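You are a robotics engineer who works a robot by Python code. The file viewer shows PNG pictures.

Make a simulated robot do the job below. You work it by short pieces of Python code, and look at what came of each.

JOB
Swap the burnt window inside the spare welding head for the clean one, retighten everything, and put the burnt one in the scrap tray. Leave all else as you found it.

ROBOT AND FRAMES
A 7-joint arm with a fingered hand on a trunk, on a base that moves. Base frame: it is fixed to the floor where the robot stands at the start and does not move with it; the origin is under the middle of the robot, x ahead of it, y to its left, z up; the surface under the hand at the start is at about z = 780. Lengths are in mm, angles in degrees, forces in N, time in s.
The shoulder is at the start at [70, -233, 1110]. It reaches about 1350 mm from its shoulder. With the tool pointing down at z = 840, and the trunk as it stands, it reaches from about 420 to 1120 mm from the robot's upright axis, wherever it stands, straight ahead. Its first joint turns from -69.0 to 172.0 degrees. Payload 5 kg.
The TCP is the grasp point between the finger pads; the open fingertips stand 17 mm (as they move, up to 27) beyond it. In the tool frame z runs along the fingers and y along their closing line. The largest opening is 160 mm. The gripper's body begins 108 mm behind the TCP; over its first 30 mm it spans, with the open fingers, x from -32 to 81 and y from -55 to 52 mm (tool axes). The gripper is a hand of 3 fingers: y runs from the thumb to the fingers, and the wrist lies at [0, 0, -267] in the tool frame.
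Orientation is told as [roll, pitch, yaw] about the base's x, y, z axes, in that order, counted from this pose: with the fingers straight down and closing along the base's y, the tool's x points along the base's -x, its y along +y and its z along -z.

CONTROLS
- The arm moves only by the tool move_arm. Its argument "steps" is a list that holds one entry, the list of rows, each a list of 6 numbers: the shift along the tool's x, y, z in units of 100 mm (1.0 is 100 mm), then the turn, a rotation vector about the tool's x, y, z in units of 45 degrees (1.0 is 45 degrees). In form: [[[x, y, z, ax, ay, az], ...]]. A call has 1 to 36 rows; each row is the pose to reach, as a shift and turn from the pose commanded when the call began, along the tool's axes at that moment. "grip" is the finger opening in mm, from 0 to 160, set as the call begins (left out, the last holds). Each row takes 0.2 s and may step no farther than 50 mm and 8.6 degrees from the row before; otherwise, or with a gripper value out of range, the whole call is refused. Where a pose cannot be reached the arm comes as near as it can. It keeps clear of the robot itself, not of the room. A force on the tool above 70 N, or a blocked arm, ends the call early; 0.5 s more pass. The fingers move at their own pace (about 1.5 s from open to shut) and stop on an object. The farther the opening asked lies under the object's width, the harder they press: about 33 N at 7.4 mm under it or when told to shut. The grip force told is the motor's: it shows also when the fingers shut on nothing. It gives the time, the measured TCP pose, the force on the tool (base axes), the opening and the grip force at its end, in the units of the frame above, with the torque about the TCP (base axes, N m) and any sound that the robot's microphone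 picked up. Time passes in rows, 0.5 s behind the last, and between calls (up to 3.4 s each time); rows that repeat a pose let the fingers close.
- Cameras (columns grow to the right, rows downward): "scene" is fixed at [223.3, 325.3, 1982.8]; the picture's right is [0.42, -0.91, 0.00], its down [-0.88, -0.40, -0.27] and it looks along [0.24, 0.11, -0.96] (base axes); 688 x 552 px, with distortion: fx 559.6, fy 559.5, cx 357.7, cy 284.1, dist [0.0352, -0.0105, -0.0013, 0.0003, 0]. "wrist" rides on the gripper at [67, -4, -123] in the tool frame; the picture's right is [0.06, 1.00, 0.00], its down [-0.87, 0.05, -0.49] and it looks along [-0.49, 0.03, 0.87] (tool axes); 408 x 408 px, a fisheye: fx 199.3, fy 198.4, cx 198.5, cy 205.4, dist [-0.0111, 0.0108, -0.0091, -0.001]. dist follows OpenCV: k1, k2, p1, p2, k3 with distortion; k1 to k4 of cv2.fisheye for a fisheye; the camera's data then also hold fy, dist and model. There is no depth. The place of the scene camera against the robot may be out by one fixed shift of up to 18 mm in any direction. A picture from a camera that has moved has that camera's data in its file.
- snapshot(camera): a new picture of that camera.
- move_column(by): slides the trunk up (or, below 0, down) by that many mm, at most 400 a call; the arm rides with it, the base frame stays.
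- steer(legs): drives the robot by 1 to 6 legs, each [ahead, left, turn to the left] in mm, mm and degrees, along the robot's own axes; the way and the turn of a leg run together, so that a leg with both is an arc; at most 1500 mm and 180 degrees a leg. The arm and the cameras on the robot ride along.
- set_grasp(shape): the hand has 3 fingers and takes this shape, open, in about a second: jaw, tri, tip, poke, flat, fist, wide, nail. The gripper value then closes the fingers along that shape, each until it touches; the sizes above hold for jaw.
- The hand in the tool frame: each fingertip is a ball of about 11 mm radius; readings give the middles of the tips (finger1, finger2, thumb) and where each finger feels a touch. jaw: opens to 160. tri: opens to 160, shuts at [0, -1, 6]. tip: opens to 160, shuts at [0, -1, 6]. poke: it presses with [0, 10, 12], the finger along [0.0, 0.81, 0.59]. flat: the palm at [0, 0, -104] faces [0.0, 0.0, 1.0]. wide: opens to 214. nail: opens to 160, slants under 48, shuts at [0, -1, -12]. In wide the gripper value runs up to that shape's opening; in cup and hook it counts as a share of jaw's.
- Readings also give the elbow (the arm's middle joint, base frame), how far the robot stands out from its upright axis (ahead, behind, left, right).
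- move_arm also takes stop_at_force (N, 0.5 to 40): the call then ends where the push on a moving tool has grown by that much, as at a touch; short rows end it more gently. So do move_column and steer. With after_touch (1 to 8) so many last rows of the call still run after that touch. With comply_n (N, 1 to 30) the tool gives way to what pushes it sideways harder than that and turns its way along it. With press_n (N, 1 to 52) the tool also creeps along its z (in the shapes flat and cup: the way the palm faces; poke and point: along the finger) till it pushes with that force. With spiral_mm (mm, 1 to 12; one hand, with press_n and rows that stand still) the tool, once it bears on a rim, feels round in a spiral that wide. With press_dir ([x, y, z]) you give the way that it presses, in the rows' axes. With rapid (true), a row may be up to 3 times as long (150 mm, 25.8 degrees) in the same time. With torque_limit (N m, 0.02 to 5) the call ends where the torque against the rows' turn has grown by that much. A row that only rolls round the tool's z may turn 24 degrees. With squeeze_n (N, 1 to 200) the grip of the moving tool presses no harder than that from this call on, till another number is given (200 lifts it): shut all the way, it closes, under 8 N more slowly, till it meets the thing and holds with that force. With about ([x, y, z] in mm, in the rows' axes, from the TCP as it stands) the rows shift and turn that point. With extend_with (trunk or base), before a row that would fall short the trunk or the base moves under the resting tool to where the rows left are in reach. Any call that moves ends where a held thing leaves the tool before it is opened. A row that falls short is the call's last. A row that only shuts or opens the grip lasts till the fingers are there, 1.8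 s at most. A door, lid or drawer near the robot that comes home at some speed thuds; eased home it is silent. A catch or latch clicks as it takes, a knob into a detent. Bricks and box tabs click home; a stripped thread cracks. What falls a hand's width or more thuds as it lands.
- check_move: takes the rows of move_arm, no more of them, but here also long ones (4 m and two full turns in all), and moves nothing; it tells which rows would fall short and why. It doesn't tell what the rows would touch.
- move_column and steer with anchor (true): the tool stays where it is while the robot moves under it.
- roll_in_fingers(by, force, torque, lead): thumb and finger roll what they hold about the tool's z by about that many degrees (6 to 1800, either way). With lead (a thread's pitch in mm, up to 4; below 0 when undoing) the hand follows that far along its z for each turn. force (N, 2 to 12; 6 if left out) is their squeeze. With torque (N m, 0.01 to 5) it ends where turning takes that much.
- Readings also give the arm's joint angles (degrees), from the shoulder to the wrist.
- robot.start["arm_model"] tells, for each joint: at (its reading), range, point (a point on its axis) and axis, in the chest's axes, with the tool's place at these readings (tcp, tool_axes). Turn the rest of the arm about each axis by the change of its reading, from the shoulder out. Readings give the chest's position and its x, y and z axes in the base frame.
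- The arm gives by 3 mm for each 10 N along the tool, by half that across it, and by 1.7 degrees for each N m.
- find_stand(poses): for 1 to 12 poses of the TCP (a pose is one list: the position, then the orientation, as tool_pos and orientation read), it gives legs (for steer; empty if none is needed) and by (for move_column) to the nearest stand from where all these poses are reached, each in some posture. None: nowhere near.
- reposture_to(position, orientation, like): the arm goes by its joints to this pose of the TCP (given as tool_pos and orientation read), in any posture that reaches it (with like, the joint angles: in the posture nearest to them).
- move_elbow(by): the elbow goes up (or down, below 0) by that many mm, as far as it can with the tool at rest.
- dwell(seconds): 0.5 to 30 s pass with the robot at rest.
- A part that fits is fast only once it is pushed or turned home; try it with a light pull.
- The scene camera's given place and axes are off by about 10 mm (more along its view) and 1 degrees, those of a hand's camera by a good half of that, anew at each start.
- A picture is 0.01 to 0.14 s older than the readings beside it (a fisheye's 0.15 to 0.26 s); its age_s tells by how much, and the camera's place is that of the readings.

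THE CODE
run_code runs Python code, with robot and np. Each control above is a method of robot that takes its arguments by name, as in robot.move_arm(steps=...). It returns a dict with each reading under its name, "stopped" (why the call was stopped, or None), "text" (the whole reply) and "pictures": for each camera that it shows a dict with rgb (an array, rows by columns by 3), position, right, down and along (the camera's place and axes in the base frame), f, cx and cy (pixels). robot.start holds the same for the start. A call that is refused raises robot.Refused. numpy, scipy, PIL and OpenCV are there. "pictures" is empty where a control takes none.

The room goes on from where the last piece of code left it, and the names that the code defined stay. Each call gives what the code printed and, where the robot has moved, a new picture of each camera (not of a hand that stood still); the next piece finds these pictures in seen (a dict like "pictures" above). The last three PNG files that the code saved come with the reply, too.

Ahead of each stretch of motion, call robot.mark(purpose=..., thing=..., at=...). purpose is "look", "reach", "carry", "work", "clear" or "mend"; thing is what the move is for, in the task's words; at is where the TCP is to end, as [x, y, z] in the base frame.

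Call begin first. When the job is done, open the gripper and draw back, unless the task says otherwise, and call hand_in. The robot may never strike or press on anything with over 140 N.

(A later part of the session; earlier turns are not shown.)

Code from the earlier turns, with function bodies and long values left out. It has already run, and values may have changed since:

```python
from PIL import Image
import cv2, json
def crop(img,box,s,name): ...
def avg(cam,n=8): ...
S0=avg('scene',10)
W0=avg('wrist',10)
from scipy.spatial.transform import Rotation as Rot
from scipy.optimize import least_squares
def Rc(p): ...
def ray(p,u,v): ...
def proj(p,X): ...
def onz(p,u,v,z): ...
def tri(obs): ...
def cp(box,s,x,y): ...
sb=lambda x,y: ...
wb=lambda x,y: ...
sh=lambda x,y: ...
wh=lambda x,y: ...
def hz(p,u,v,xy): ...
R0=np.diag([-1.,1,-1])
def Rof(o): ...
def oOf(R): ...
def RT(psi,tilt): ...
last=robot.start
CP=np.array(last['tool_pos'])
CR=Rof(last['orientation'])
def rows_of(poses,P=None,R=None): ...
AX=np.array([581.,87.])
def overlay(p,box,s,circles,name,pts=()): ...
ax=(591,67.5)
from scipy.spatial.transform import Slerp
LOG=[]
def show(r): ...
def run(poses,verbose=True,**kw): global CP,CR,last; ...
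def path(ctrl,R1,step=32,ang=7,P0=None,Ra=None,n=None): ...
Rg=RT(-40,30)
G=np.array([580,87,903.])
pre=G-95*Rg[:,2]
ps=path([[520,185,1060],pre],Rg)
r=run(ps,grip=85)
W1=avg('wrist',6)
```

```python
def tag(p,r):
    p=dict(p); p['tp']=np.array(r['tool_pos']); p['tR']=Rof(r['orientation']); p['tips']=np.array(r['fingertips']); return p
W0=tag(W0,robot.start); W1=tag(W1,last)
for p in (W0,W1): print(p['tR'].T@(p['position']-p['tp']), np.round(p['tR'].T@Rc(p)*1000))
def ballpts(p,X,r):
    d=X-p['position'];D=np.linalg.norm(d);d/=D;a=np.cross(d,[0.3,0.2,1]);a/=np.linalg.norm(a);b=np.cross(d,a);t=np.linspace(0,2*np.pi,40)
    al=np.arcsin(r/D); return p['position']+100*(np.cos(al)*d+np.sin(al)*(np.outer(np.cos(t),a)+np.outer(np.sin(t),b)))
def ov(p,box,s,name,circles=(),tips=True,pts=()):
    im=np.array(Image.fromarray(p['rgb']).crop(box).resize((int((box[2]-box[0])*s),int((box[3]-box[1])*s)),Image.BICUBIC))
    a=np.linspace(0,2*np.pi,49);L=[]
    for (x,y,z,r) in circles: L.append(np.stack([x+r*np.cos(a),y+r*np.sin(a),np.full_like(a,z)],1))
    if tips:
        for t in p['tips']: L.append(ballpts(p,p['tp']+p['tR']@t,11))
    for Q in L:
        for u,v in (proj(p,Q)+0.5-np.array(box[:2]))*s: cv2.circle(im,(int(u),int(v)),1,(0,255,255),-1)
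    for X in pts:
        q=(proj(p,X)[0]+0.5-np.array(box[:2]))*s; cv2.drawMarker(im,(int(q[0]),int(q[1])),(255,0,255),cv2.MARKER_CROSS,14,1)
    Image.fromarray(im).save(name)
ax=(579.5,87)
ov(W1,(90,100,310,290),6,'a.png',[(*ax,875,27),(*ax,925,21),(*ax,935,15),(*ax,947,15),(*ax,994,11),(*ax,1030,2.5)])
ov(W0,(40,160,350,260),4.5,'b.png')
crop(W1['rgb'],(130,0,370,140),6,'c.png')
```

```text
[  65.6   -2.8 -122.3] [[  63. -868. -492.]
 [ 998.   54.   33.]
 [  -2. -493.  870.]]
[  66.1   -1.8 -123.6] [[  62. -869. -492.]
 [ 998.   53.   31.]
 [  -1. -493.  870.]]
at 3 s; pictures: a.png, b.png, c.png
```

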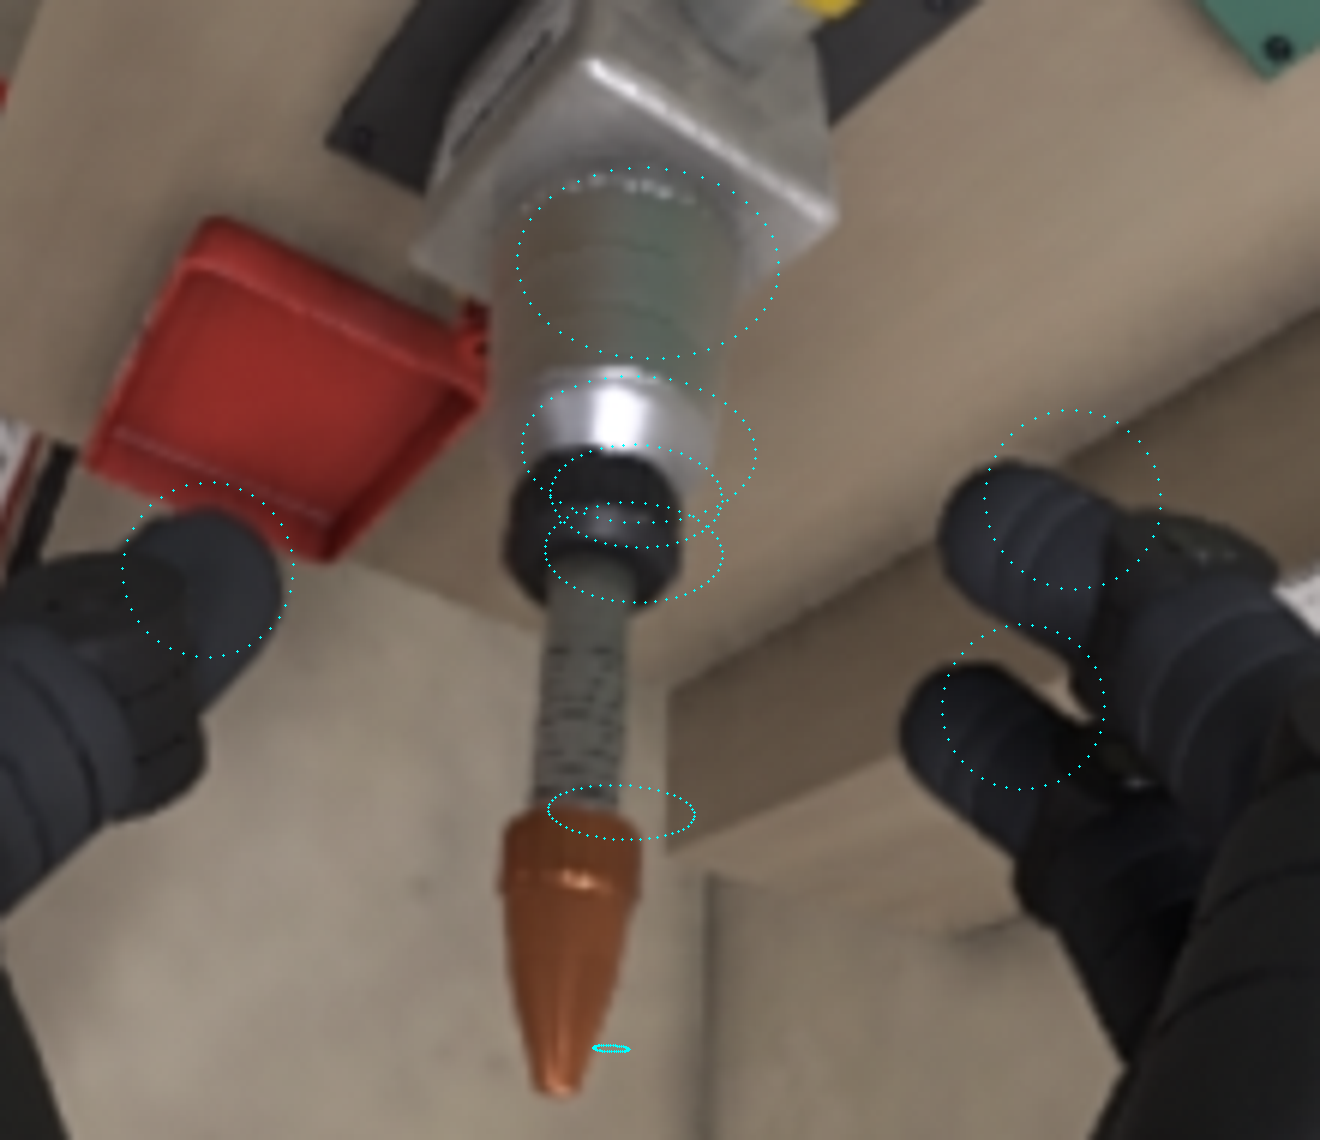

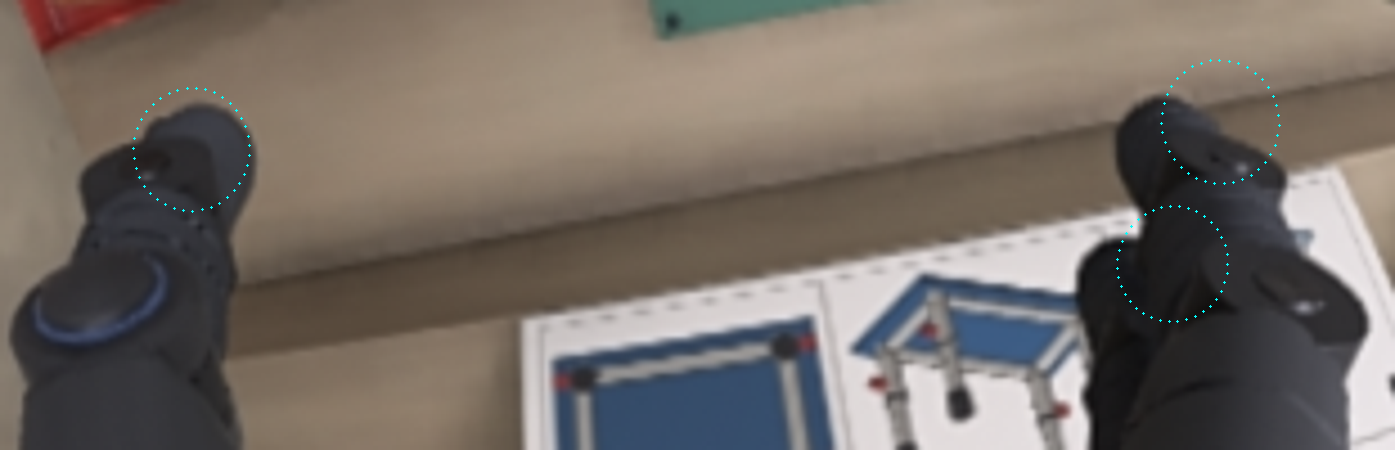

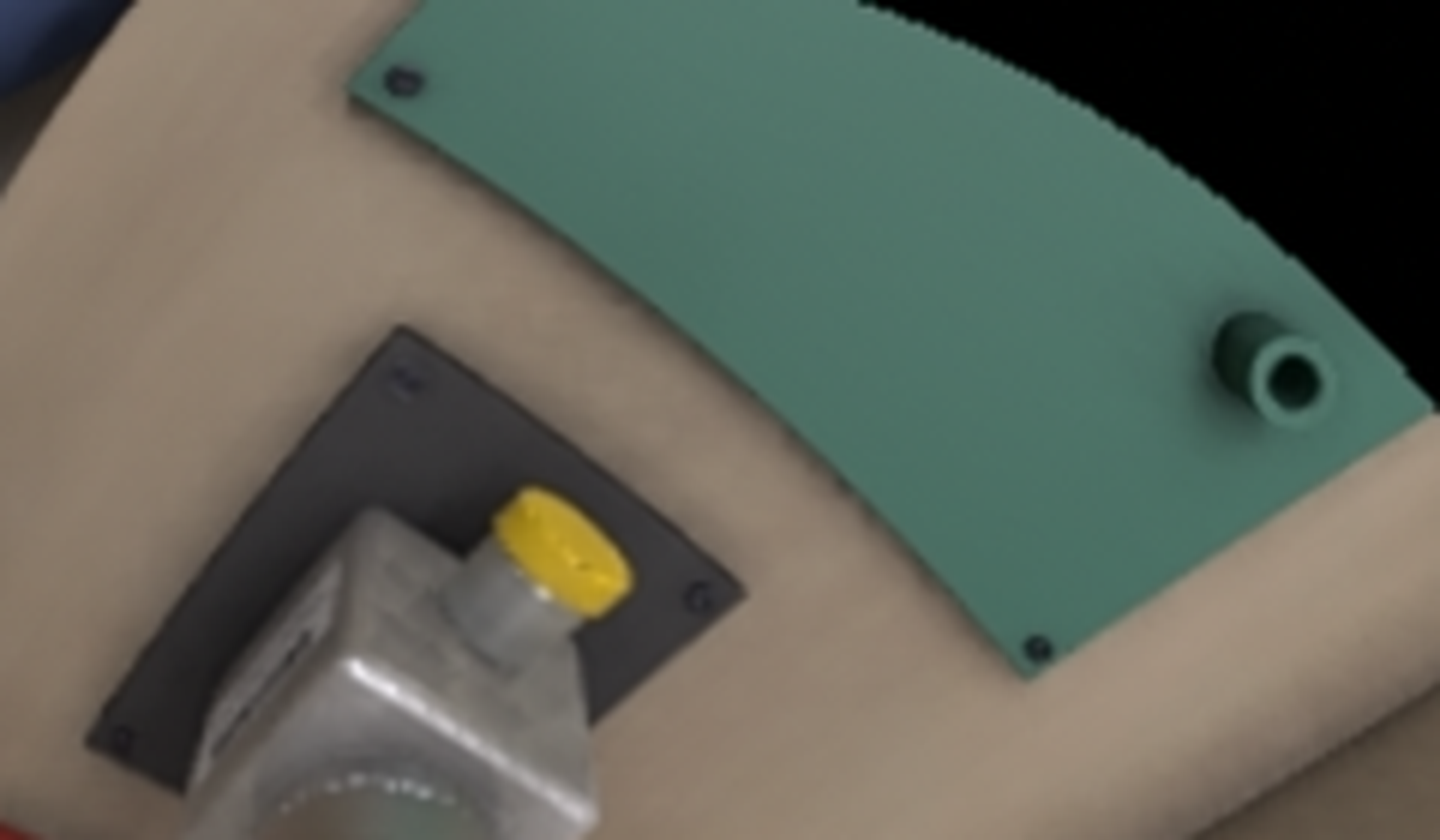

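```python
def fix(p,c):
    q=dict(p);R=Rc(p);q['position']=p['position']+R@c[:3];R=R@Rot.from_rotvec(c[3:],degrees=True).as_matrix()
    q['right'],q['down'],q['along']=R.T;return q
w1a=lambda x,y:cp((90,100),6,x,y); w1c=lambda x,y:cp((130,0),6,x,y); w0b=lambda x,y:cp((40,160),4.5,x,y)
OBS={'m_fl':[(W0,wb(1279,550)),(S0,sb(122,79))],'m_nl':[(W0,wb(1211,94)),(S0,sb(67,507))],
'm_fr':[(W0,w0b(672,21)),(W1,w1c(1038,648)),(S0,sb(534,131))],'m_nr':[(W0,wb(738,164)),(W1,w1c(404,80)),(S0,sb(499,565))],
'h_fl':[(W0,wh(1168,540)),(W1,w1c(699,597)),(S0,sh(195,228))],'h_nl':[(W0,wh(1060,150)),(W1,w1c(405,380)),(S0,sh(160,688))],
'h_nr':[(W0,wh(540,335)),(W1,w1c(121,738)),(S0,sh(862,785))],'h_fr':[(W0,wh(652,705))],
'tip':[(W0,wh(128,735)),(W1,w1a(556,1092)),(S0,sh(1008,205))],
'sockB':[(W0,wb(1063,511)),(W1,w1c(1293,380)),(S0,sb(323,168))],
'sockS':[(W0,wb(1161,177)),(S0,sb(147,432))],'win':[(W0,wb(1205,467)),(S0,sb(185,170))]}
# fingertip inner edges (u) and tops (v)
TIPOBS=[(W1,2,w1a(282,590)[0],w1a(210,508)[1]),(W1,0,w1a(940,530)[0],w1a(1010,460)[1]),(W1,1,w1a(900,730)[0],w1a(970,662)[1]),
(W0,2,w0b(256,160)[0],w0b(200,103)[1]),(W0,0,w0b(1116,150)[0],w0b(1160,96)[1])]
def solve(wt=0.3,verbose=True):
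    names=list(OBS)
    X0=np.array([onz(OBS[k][0][0],*OBS[k][0][1],1030 if k=='tip' else 790) for k in names])
    def res(x,ret=False):
        c=x[:6];cs=x[6:12];X=dict(zip(names,x[12:].reshape(-1,3)));r=[];d={}
        for k in names:
            for p,uv in OBS[k]:
                e=proj(fix(p,cs if p['model']!='fisheye' else c),X[k])[0]-uv; r+=list(e/0.5); d.setdefault(k,[]).append(e)
        r+=list(c[:3]/4)+list(c[3:]/0.5)+list(cs[:3]/12)+list(cs[3:]/1)
        for g in (['m_fl','m_nl','m_fr','m_nr'],['h_fl','h_nl','h_fr','h_nr']):
            z=np.array([X[k][2] for k in g]); r+=list((z-z.mean())/0.3); r+=list((X[g[0]]+X[g[3]]-X[g[1]]-X[g[2]])[:2]/0.3)
            a=X[g[0]]-X[g[1]];b=X[g[0]]-X[g[2]]; r.append(a@b/np.linalg.norm(a)/0.3)
        r+=list(((X['h_fl']+X['h_nr'])/2-X['tip'])[:2]/0.7)
        r.append((X['m_fl'][2]-786)/4); r.append((X['win'][2]-797)/6); r.append((X['sockS'][2]-805)/10)
        for p,i,u,v in TIPOBS:
            q=fix(p,c);B=proj(q,ballpts(q,p['tp']+p['tR']@p['tips'][i],10.5))
            e=np.array([(B[:,0].max() if i==2 else B[:,0].min())-u,B[:,1].min()-v]); r+=list(e*wt); d.setdefault('tips',[]).append(e)
        return (X,d) if ret else np.array(r)
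    s=least_squares(res,np.r_[np.zeros(12),X0.ravel()])
    X,d=res(s.x,True)
    if verbose:
        print('wrist',s.x[:6].round(2).tolist(),'scene',s.x[6:12].round(2).tolist())
        for k in d: print(k,X.get(k),np.array(d[k]).round(1).tolist())
    return s.x[:6],s.x[6:12],X
cw,cs,X=solve(0.0); cw,cs,X=solve(0.5)
```

```text
wrist [2.82, -5.44, -5.45, 0.68, 0.5, -0.46] scene [-6.6, 2.35, 29.1, -0.18, -0.52, 0.82]
m_fl [595.8 433.  787.2] [[0.1, 0.0], [-0.0, 0.2]]
m_nl [394.3 374.8 787.2] [[0.0, -0.1], [0.1, -0.3]]
m_fr [651.2 241.6 787.2] [[0.4, 0.4], [-0.3, 0.1], [-0.1, 0.1]]
m_nr [449.7 183.4 787.2] [[0.0, 0.1], [-0.4, 0.0], [-0.3, -0.2]]
h_fl [596.4 166.1 785.6] [[-0.2, 0.4], [0.1, 0.1], [-0.1, -0.1]]
h_nl [508.7 140.5 785.6] [[-0.0, -0.3], [0.2, -0.4], [0.3, 0.3]]
h_nr [545.1  15.3 785.6] [[-0.1, 0.1], [0.3, 0.2], [0.0, -0.0]]
h_fr [632.9  40.8 785.7] [[0.0, -0.8]]
tip [ 570.4   90.7 1032.7] [[-0.4, 0.2], [0.2, -0.2], [-0.1, 0.1]]
sockB [587.5 327.1 807.5] [[0.3, -0.1], [-0.1, 0.1], [0.1, -0.1]]
sockS [439.6 354.1 796.5] [[0.1, -0.1], [0.1, -0.0]]
win [562.3 386.9 799. ] [[-0.1, 0.1], [-0.1, 0.1]]
tips None [[-1.9, 5.9], [1.2, 3.4], [0.8, 3.8], [-3.5, 5.8], [3.3, 3.0]]
wrist [3.59, -2.16, -7.73, 0.73, 0.47, -0.38] scene [-7.29, -0.23, 21.99, -0.18, -0.56, 0.9]
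m_fl [597.7 434.8 788.8] [[0.2, 0.0], [0.1, 0.1]]
m_nl [395.  376.5 788.8] [[0.1, -0.1], [0.1, -0.3]]
m_fr [653.  242.6 788.8] [[0.6, 0.4], [-0.6, 0.1], [-0.2, 0.0]]
m_nr [450.3 184.3 788.8] [[0.2, -0.1], [-0.3, 0.2], [-0.4, -0.2]]
h_fl [597.8 166.7 787.3] [[-0.2, 0.3], [-0.0, 0.1], [-0.1, -0.1]]
h_nl [509.5 141.1 787.3] [[0.1, -0.4], [0.2, -0.2], [0.3, 0.4]]
h_nr [545.9  15.1 787.3] [[-0.1, 0.0], [0.3, 0.2], [0.1, 0.0]]
h_fr [634.3  40.7 787.3] [[0.1, -0.8]]
tip [ 571.5   90.9 1036.2] [[-0.7, 0.0], [0.4, -0.3], [-0.1, 0.0]]
sockB [588.7 328.4 810.4] [[0.5, -0.3], [-0.3, 0.2], [0.2, -0.1]]
sockS [440.5 355.8 797.6] [[0.1, -0.0], [0.1, -0.0]]
win [564.1 388.7 799.6] [[-0.1, 0.1], [-0.1, 0.1]]
tips None [[-1.7, 2.4], [-0.5, -0.4], [-0.4, -0.1], [-2.8, 2.6], [1.4, -0.6]]
at 3 s; pictures: none, as the robot has not moved
```

```python
AX=np.array([571.,90.8]); TILT=30
def gp(psi,z,ax=None,tilt=None):
    ax=AX if ax is None else ax
    R=RT(psi,TILT if tilt is None else tilt); return (np.array([ax[0],ax[1],z])-5.5*R[:,2],R)
bias=np.array(last['tool_pos'])-CP; print(bias)
G,Rg=gp(-40,902); G=G-bias
robot.mark(purpose='reach',thing='cone of the spare welding head',at=G.tolist())
r=run(path([G-45*Rg[:,2],G],Rg,step=20))
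W2=tag(avg('wrist',6),last)
ax=AX
ov(fix(W2,cw),(80,100,320,340),5,'a.png',[(*ax,878,27),(*ax,927,21),(*ax,938,15),(*ax,950,15),(*ax,997,11)])
```

```text
[-1.1  0.3  1.7]
{'stopped': None, 't': 4.7, 'tool_pos': [569.2, 92.0, 902.8], 'orientation': [0.0, -30.1, -40.2], 'force': [-0.3, -0.6, 0.0], 'torque': [-0.02, -0.02, -0.01], 'opening': 85.0, 'grasp_force': 0.1, 'fingertips': [[15.3, 52.8, 5.7], [-14.7, 52.6, 5.3], [-0.4, -53.7, 4.8]], 'joint angles': [137.7, -9.2, -115.9, 122.5, -68.5, 16.3, 161.2]}
{"joints allow a turn about the tool's z of": [10.0, -140.0]}
at 5 s; pictures: scene, wrist, a.png
```

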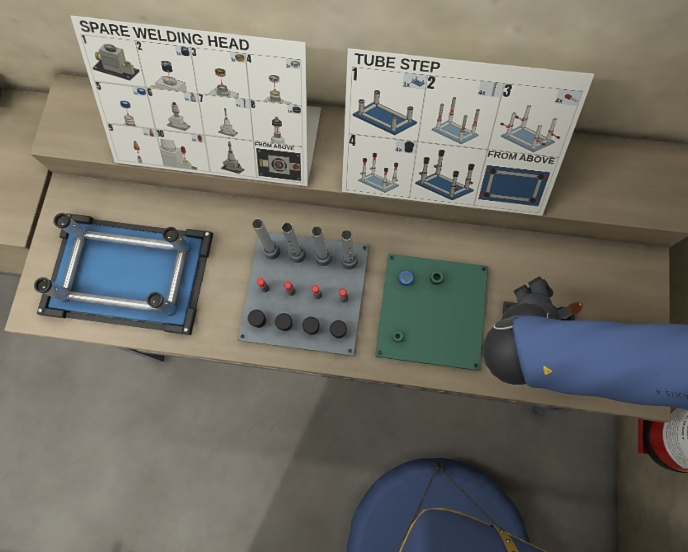

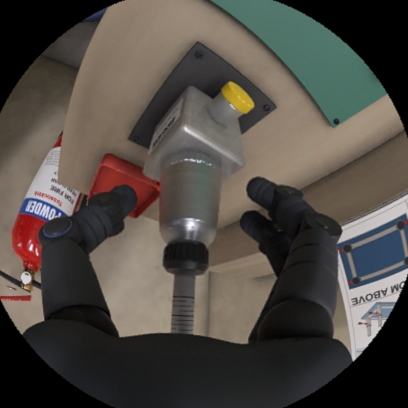

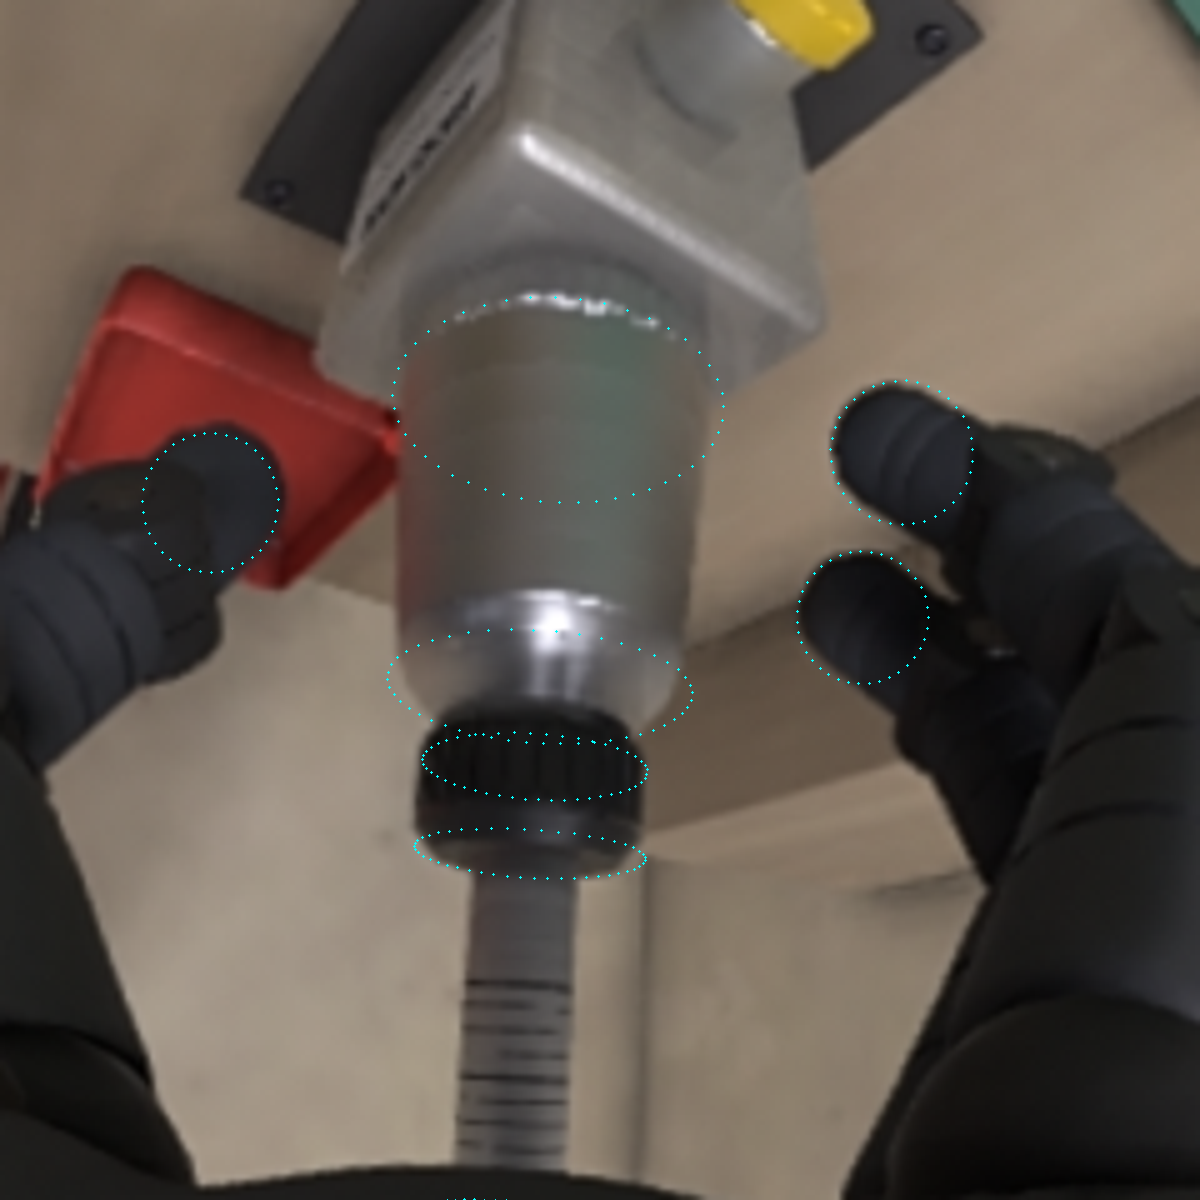

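```python
print(CP, last['chest position'])
r=run([(CP,CR)]*3,grip=0,squeeze_n=30)
print(r['text'])
def tipsW(r):
    return np.array(r['tool_pos'])+np.array(r['fingertips'])@Rof(r['orientation']).T
def axis_from(r,slope=0.11,zref=898):
    T=tipsW(r)
    s=least_squares(lambda x:np.hypot(T[:,0]-x[0],T[:,1]-x[1])-(x[2]-slope*(T[:,2]-zref)),[*T[:,:2].mean(0),34]); return s.x
print(tipsW(r),axis_from(r))
```

```text
[570.   92.3 905. ] [3.2, -0.1, 1109.8]
{'stopped': None, 't': 7.4, 'tool_pos': [569.7, 91.9, 904.0], 'orientation': [0.1, -30.2, -40.1], 'force': [1.0, 0.5, -0.1], 'torque': [0.1, 0.02, 0.07], 'opening': 39.5, 'grasp_force': 20.4, 'fingertips': [[14.6, 28.8, 6.3], [-15.5, 26.4, 6.0], [-0.1, -31.7, 3.9]], 'joint angles': [137.7, -9.2, -116.0, 122.5, -68.4, 16.2, 161.1]}
{'mean force': [0.05, -0.05, 0.06], 'touch': [[14.5, 21.9, 8.1], [-12.5, 19.4, 5.4], [0.7, -24.1, 4.3]], "joints allow a turn about the tool's z of": [10.0, -140.0]}
t: 7.4
tool_pos: [569.7, 91.9, 904.0]
orientation: [0.1, -30.2, -40.1]
force: [1.0, 0.5, -0.1]
mean force: [0.05, -0.05, 0.06]
torque: [0.1, 0.02, 0.07]
opening: 39.5
grasp_force: 20.4
shape: jaw
fingertips: [[14.6, 28.8, 6.3], [-15.5, 26.4, 6.0], [-0.1, -31.7, 3.9]]
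touch: [[14.5, 21.9, 8.1], [-12.5, 19.4, 5.4], [0.7, -24.1, 4.3]]
joint angles: [137.7, -9.2, -116.0, 122.5, -68.4, 16.2, 161.1]
elbow: [453.3, -107.2, 1505.5]
joints allow a turn about the tool's z of: [10.0, -140.0]
trunk travel left (down, up): [-500.0, 440.0]
robot x, y, heading: [-3.1, -0.2, -0.1]
stands out: [624.0, 280.0, 280.0, 313.0]
chest position: [3.4, -0.2, 1109.8]
chest axes: [[1.0, 0.0, -0.0036], [0.0, 1.0, 0.0008], [0.0036, -0.0008, 1.0]]
[[581.  120.  891.3]
 [599.2 101.5 906.7]
 [550.9  66.3 900.6]] [571.4  89.5  31.3]
at 7 s; pictures: scene, wrist
```

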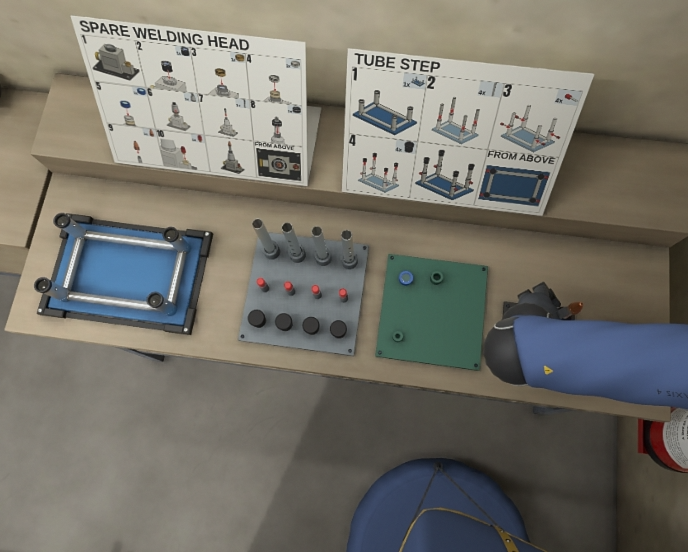

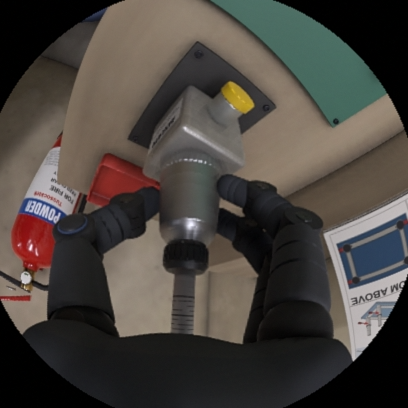

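```python
AX=np.array([571.4,89.9])
def arc(deg,pitch,ax=None,step=8.0,first=None,P0=None,Ra=None,shift=(0,0,0)):
    ax=AX if ax is None else ax; P0=CP if P0 is None else P0; Ra=CR if Ra is None else Ra
    s=np.sign(deg); angs=[];a=0
    for f in (first or []):
        a+=f; angs.append(a)
    n=int(np.ceil((abs(deg)-a)/step)); angs+=list(np.linspace(a,abs(deg),n+1)[1:])
    c=np.array([ax[0],ax[1],0.]); out=[]
    for a in angs:
        Z=Rot.from_euler('z',s*a,degrees=True).as_matrix()
        out.append((c+Z@(P0-c)+np.array([0,0,pitch*s*a/360])+np.array(shift)*a/abs(deg),Z@Ra))
    return out
robot.mark(purpose='work',thing='cone of the spare welding head (unscrew)',at=CP.tolist())
r=run(arc(60,2.0,first=[2,3,4,5,6]),torque_limit=1.0)
print(axis_from(r))
W3=tag(avg('wrist',4),last); crop(W3['rgb'],(80,100,320,340),4,'a.png')
```

```text
{'stopped': None, 't': 9.8, 'tool_pos': [569.3, 89.6, 904.8], 'orientation': [0.0, -29.9, 20.1], 'force': [1.6, -4.8, -3.0], 'torque': [-0.04, 0.08, -0.05], 'opening': 38.1, 'grasp_force': 30.3, 'fingertips': [[15.7, 28.1, 6.0], [-14.6, 25.3, 5.5], [-0.1, -31.7, 3.9]], 'joint angles': [135.9, 8.0, -117.2, 136.9, -52.4, -10.4, 104.6]}
{'touch': [[12.8, 21.8, 9.2], [-12.2, 17.7, 5.3], [0.6, -24.4, 5.0]], "joints allow a turn about the tool's z of": [60.0, -270.0]}
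[571.   89.   30.9]
at 10 s; pictures: scene, wrist, a.png
```

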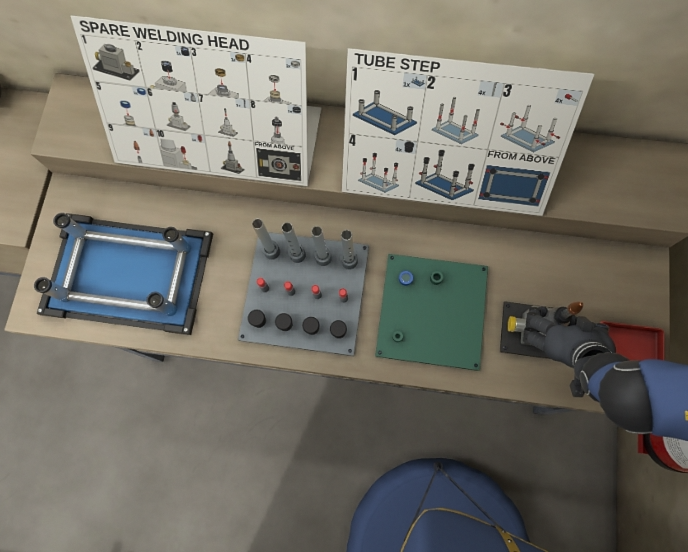

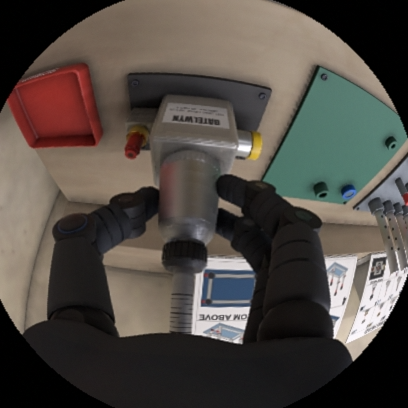

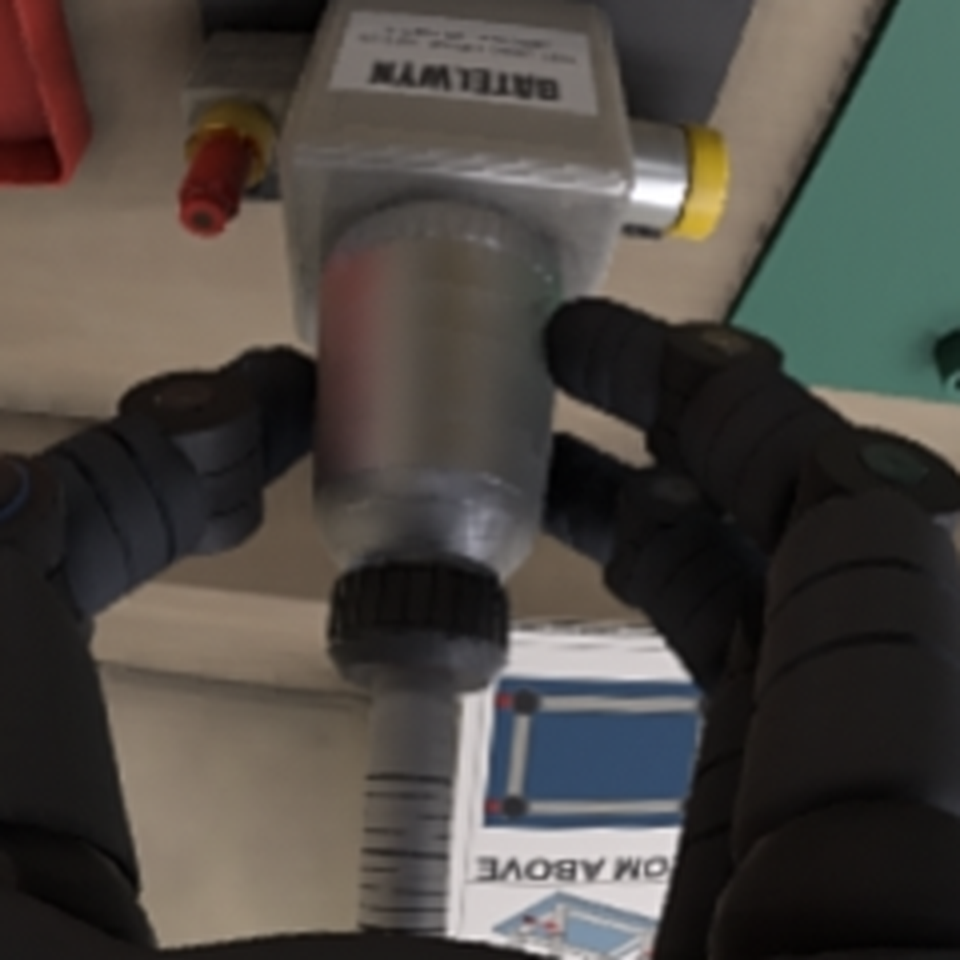

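```python
im=Image.fromarray(W3['rgb']).crop((150,90,245,140)).rotate(180).resize((1140,600),Image.LANCZOS); im.save('b.png')
AX=np.array([571.8,89.7])
ps=arc(120,2.0,first=[4],shift=(0.2,-0.5,0))
print(robot.check_move(steps=[rows_of(ps)])['text'])
r=run(ps+[ps[-1]]*2,torque_limit=1.0)
print(CP,axis_from(r))
W4=tag(avg('wrist',4),last); crop(W4['rgb'],(80,100,320,340),4,'a.png')
```

```text
every row is in reach
fingertips at the last pose, as now bent (base frame): [[563.0, 60.0, 894.0], [545.0, 79.0, 909.0], [593.0, 114.0, 904.0]]
{'stopped': 'stopped in row 5: the arm was blocked (forearm on something outside); the commanded pose is now the measured one', 't': 11.6, 'tool_pos': [570.5, 88.4, 905.0], 'orientation': [-0.7, -29.8, 40.4], 'force': [4.3, 6.5, 0.0], 'torque': [0.01, 0.12, 0.08], 'opening': 37.7, 'grasp_force': 30.4, 'fingertips': [[15.2, 29.8, 5.9], [-14.6, 25.3, 5.5], [-0.1, -31.7, 3.9]], 'joint angles': [133.5, 16.3, -118.8, 137.4, -44.1, -11.0, 77.0]}
{'touch': [[13.5, 22.2, 9.0], [-11.6, 18.6, 5.2], [1.3, -23.7, 5.0]], "joints allow a turn about the tool's z of": [90.0, -250.0], 'the forearm leant on something, up to 38 N': '', 'stops so far': 1, 'stopped in row 5': 'the arm was blocked (forearm on something outside); the commanded pose is now the measured one'}
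[570.5  88.4 905. ] [570.9  87.7  31.4]
at 12 s; pictures: scene, wrist, b.png, a.png
```

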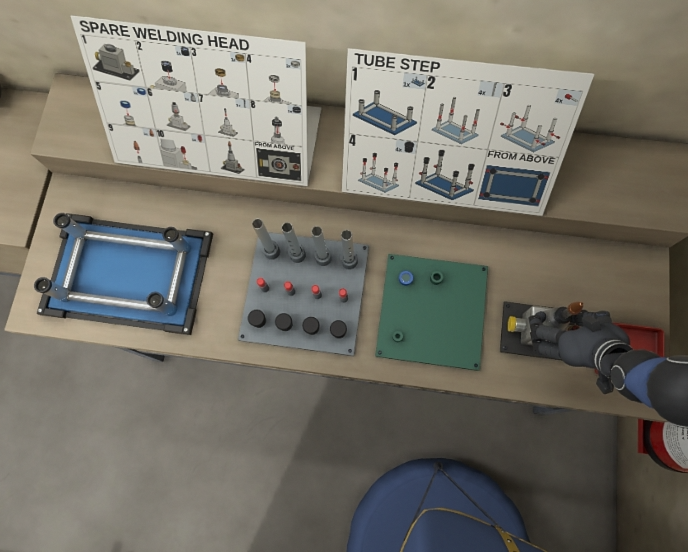

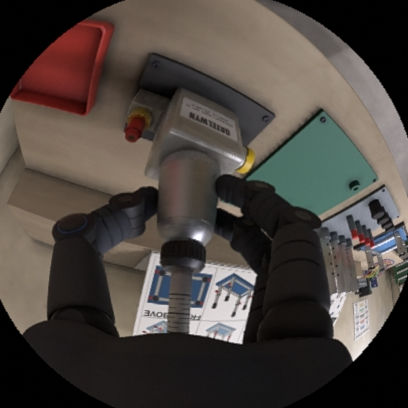

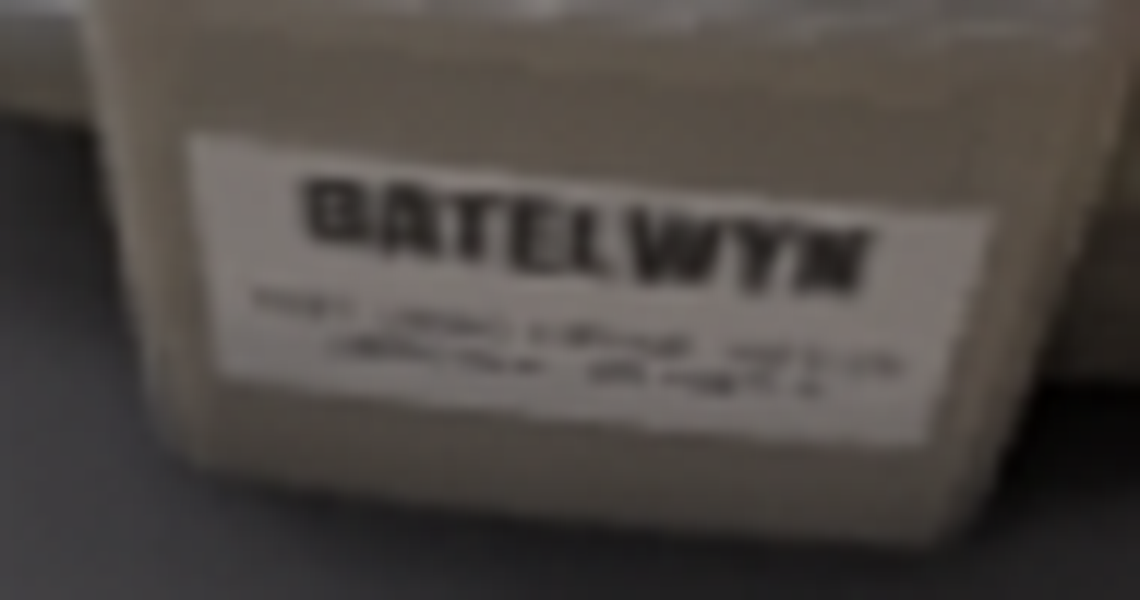

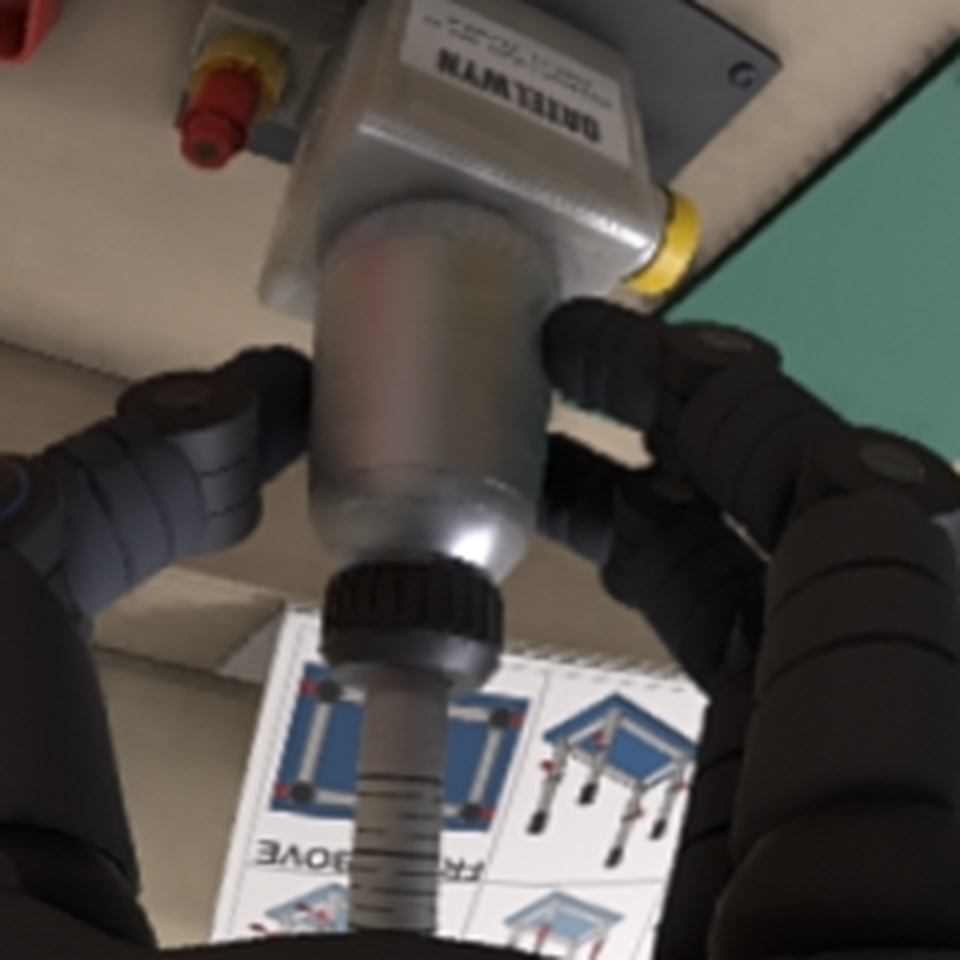

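```python
for r in LOG: print(r['orientation'],r['elbow'],r['stands out'],r['joint angles'])
print(last['text'])
Sf=fix(S0,cs)
for uv in [(668,258),(669,418),(688,262),(5,330),(50,173)]: print(uv,onz(Sf,*uv,781),onz(Sf,*uv,0))
S4=avg('scene',4)
g=lambda im,gam:(255*(im/255.)**gam).astype(np.uint8)
crop(g(S4['rgb'],0.6),(480,100,688,552),2.6,'a.png')
crop(g(W1['rgb'],0.7),(0,0,408,408),3,'b.png')
crop(g(W2['rgb'],0.7),(0,0,408,408),3,'c.png')
```

```text
[0.0, -30.1, -40.2] [402.6, -119.1, 1551.2] [610.0, 280.0, 280.0, 312.0] [144.3, -7.9, -109.6, 120.8, -71.1, 25.2, 158.6]
[0.0, -30.1, -40.2] [451.2, -108.8, 1502.5] [636.0, 280.0, 280.0, 313.0] [137.7, -9.2, -115.9, 122.5, -68.5, 16.3, 161.2]
[0.1, -30.2, -40.1] [453.3, -107.2, 1505.5] [624.0, 280.0, 280.0, 313.0] [137.7, -9.2, -116.0, 122.5, -68.4, 16.2, 161.1]
[0.0, -29.9, 20.1] [473.0, -276.6, 1500.1] [602.0, 280.0, 280.0, 383.0] [135.9, 8.0, -117.2, 136.9, -52.4, -10.4, 104.6]
[-0.7, -29.8, 40.4] [481.4, -357.5, 1473.9] [615.0, 280.0, 280.0, 461.0] [133.5, 16.3, -118.8, 137.4, -44.1, -11.0, 77.0]
t: 11.6
tool_pos: [570.5, 88.4, 905.0]
orientation: [-0.7, -29.8, 40.4]
force: [4.3, 6.5, 0.0]
torque: [0.01, 0.12, 0.08]
opening: 37.7
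grasp_force: 30.4
shape: jaw
fingertips: [[15.2, 29.8, 5.9], [-14.6, 25.3, 5.5], [-0.1, -31.7, 3.9]]
touch: [[13.5, 22.2, 9.0], [-11.6, 18.6, 5.2], [1.3, -23.7, 5.0]]
joint angles: [133.5, 16.3, -118.8, 137.4, -44.1, -11.0, 77.0]
elbow: [481.4, -357.5, 1473.9]
joints allow a turn about the tool's z of: [90.0, -250.0]
the forearm leant on something, up to 38 N
trunk travel left (down, up): [-500.0, 440.0]
robot x, y, heading: [-3.1, -0.4, -0.1]
stands out: [615.0, 280.0, 280.0, 461.0]
chest position: [3.0, -4.1, 1109.6]
chest axes: [[1.0, -0.0005, -0.0037], [0.0005, 1.0, 0.0022], [0.0037, -0.0022, 1.0]]
stops so far: 1
stopped in row 5: the arm was blocked (forearm on something outside); the commanded pose is now the measured one
(668, 258) [ 838.  -115.1  781. ] [1243.  -412.6    0. ]
(669, 418) [ 509.2 -209.3  781. ] [ 696.8 -569.     0. ]
(688, 262) [ 846.  -156.4  781. ] [1256.3 -481.1    0. ]
(5, 330) [ 118.  1127.1  781. ] [  46.7 1651.5    0. ]
(50, 173) [ 470.9 1236.1  781. ] [ 633.  1832.6   -0. ]
at 12 s; pictures: a.png, b.png, c.png
```

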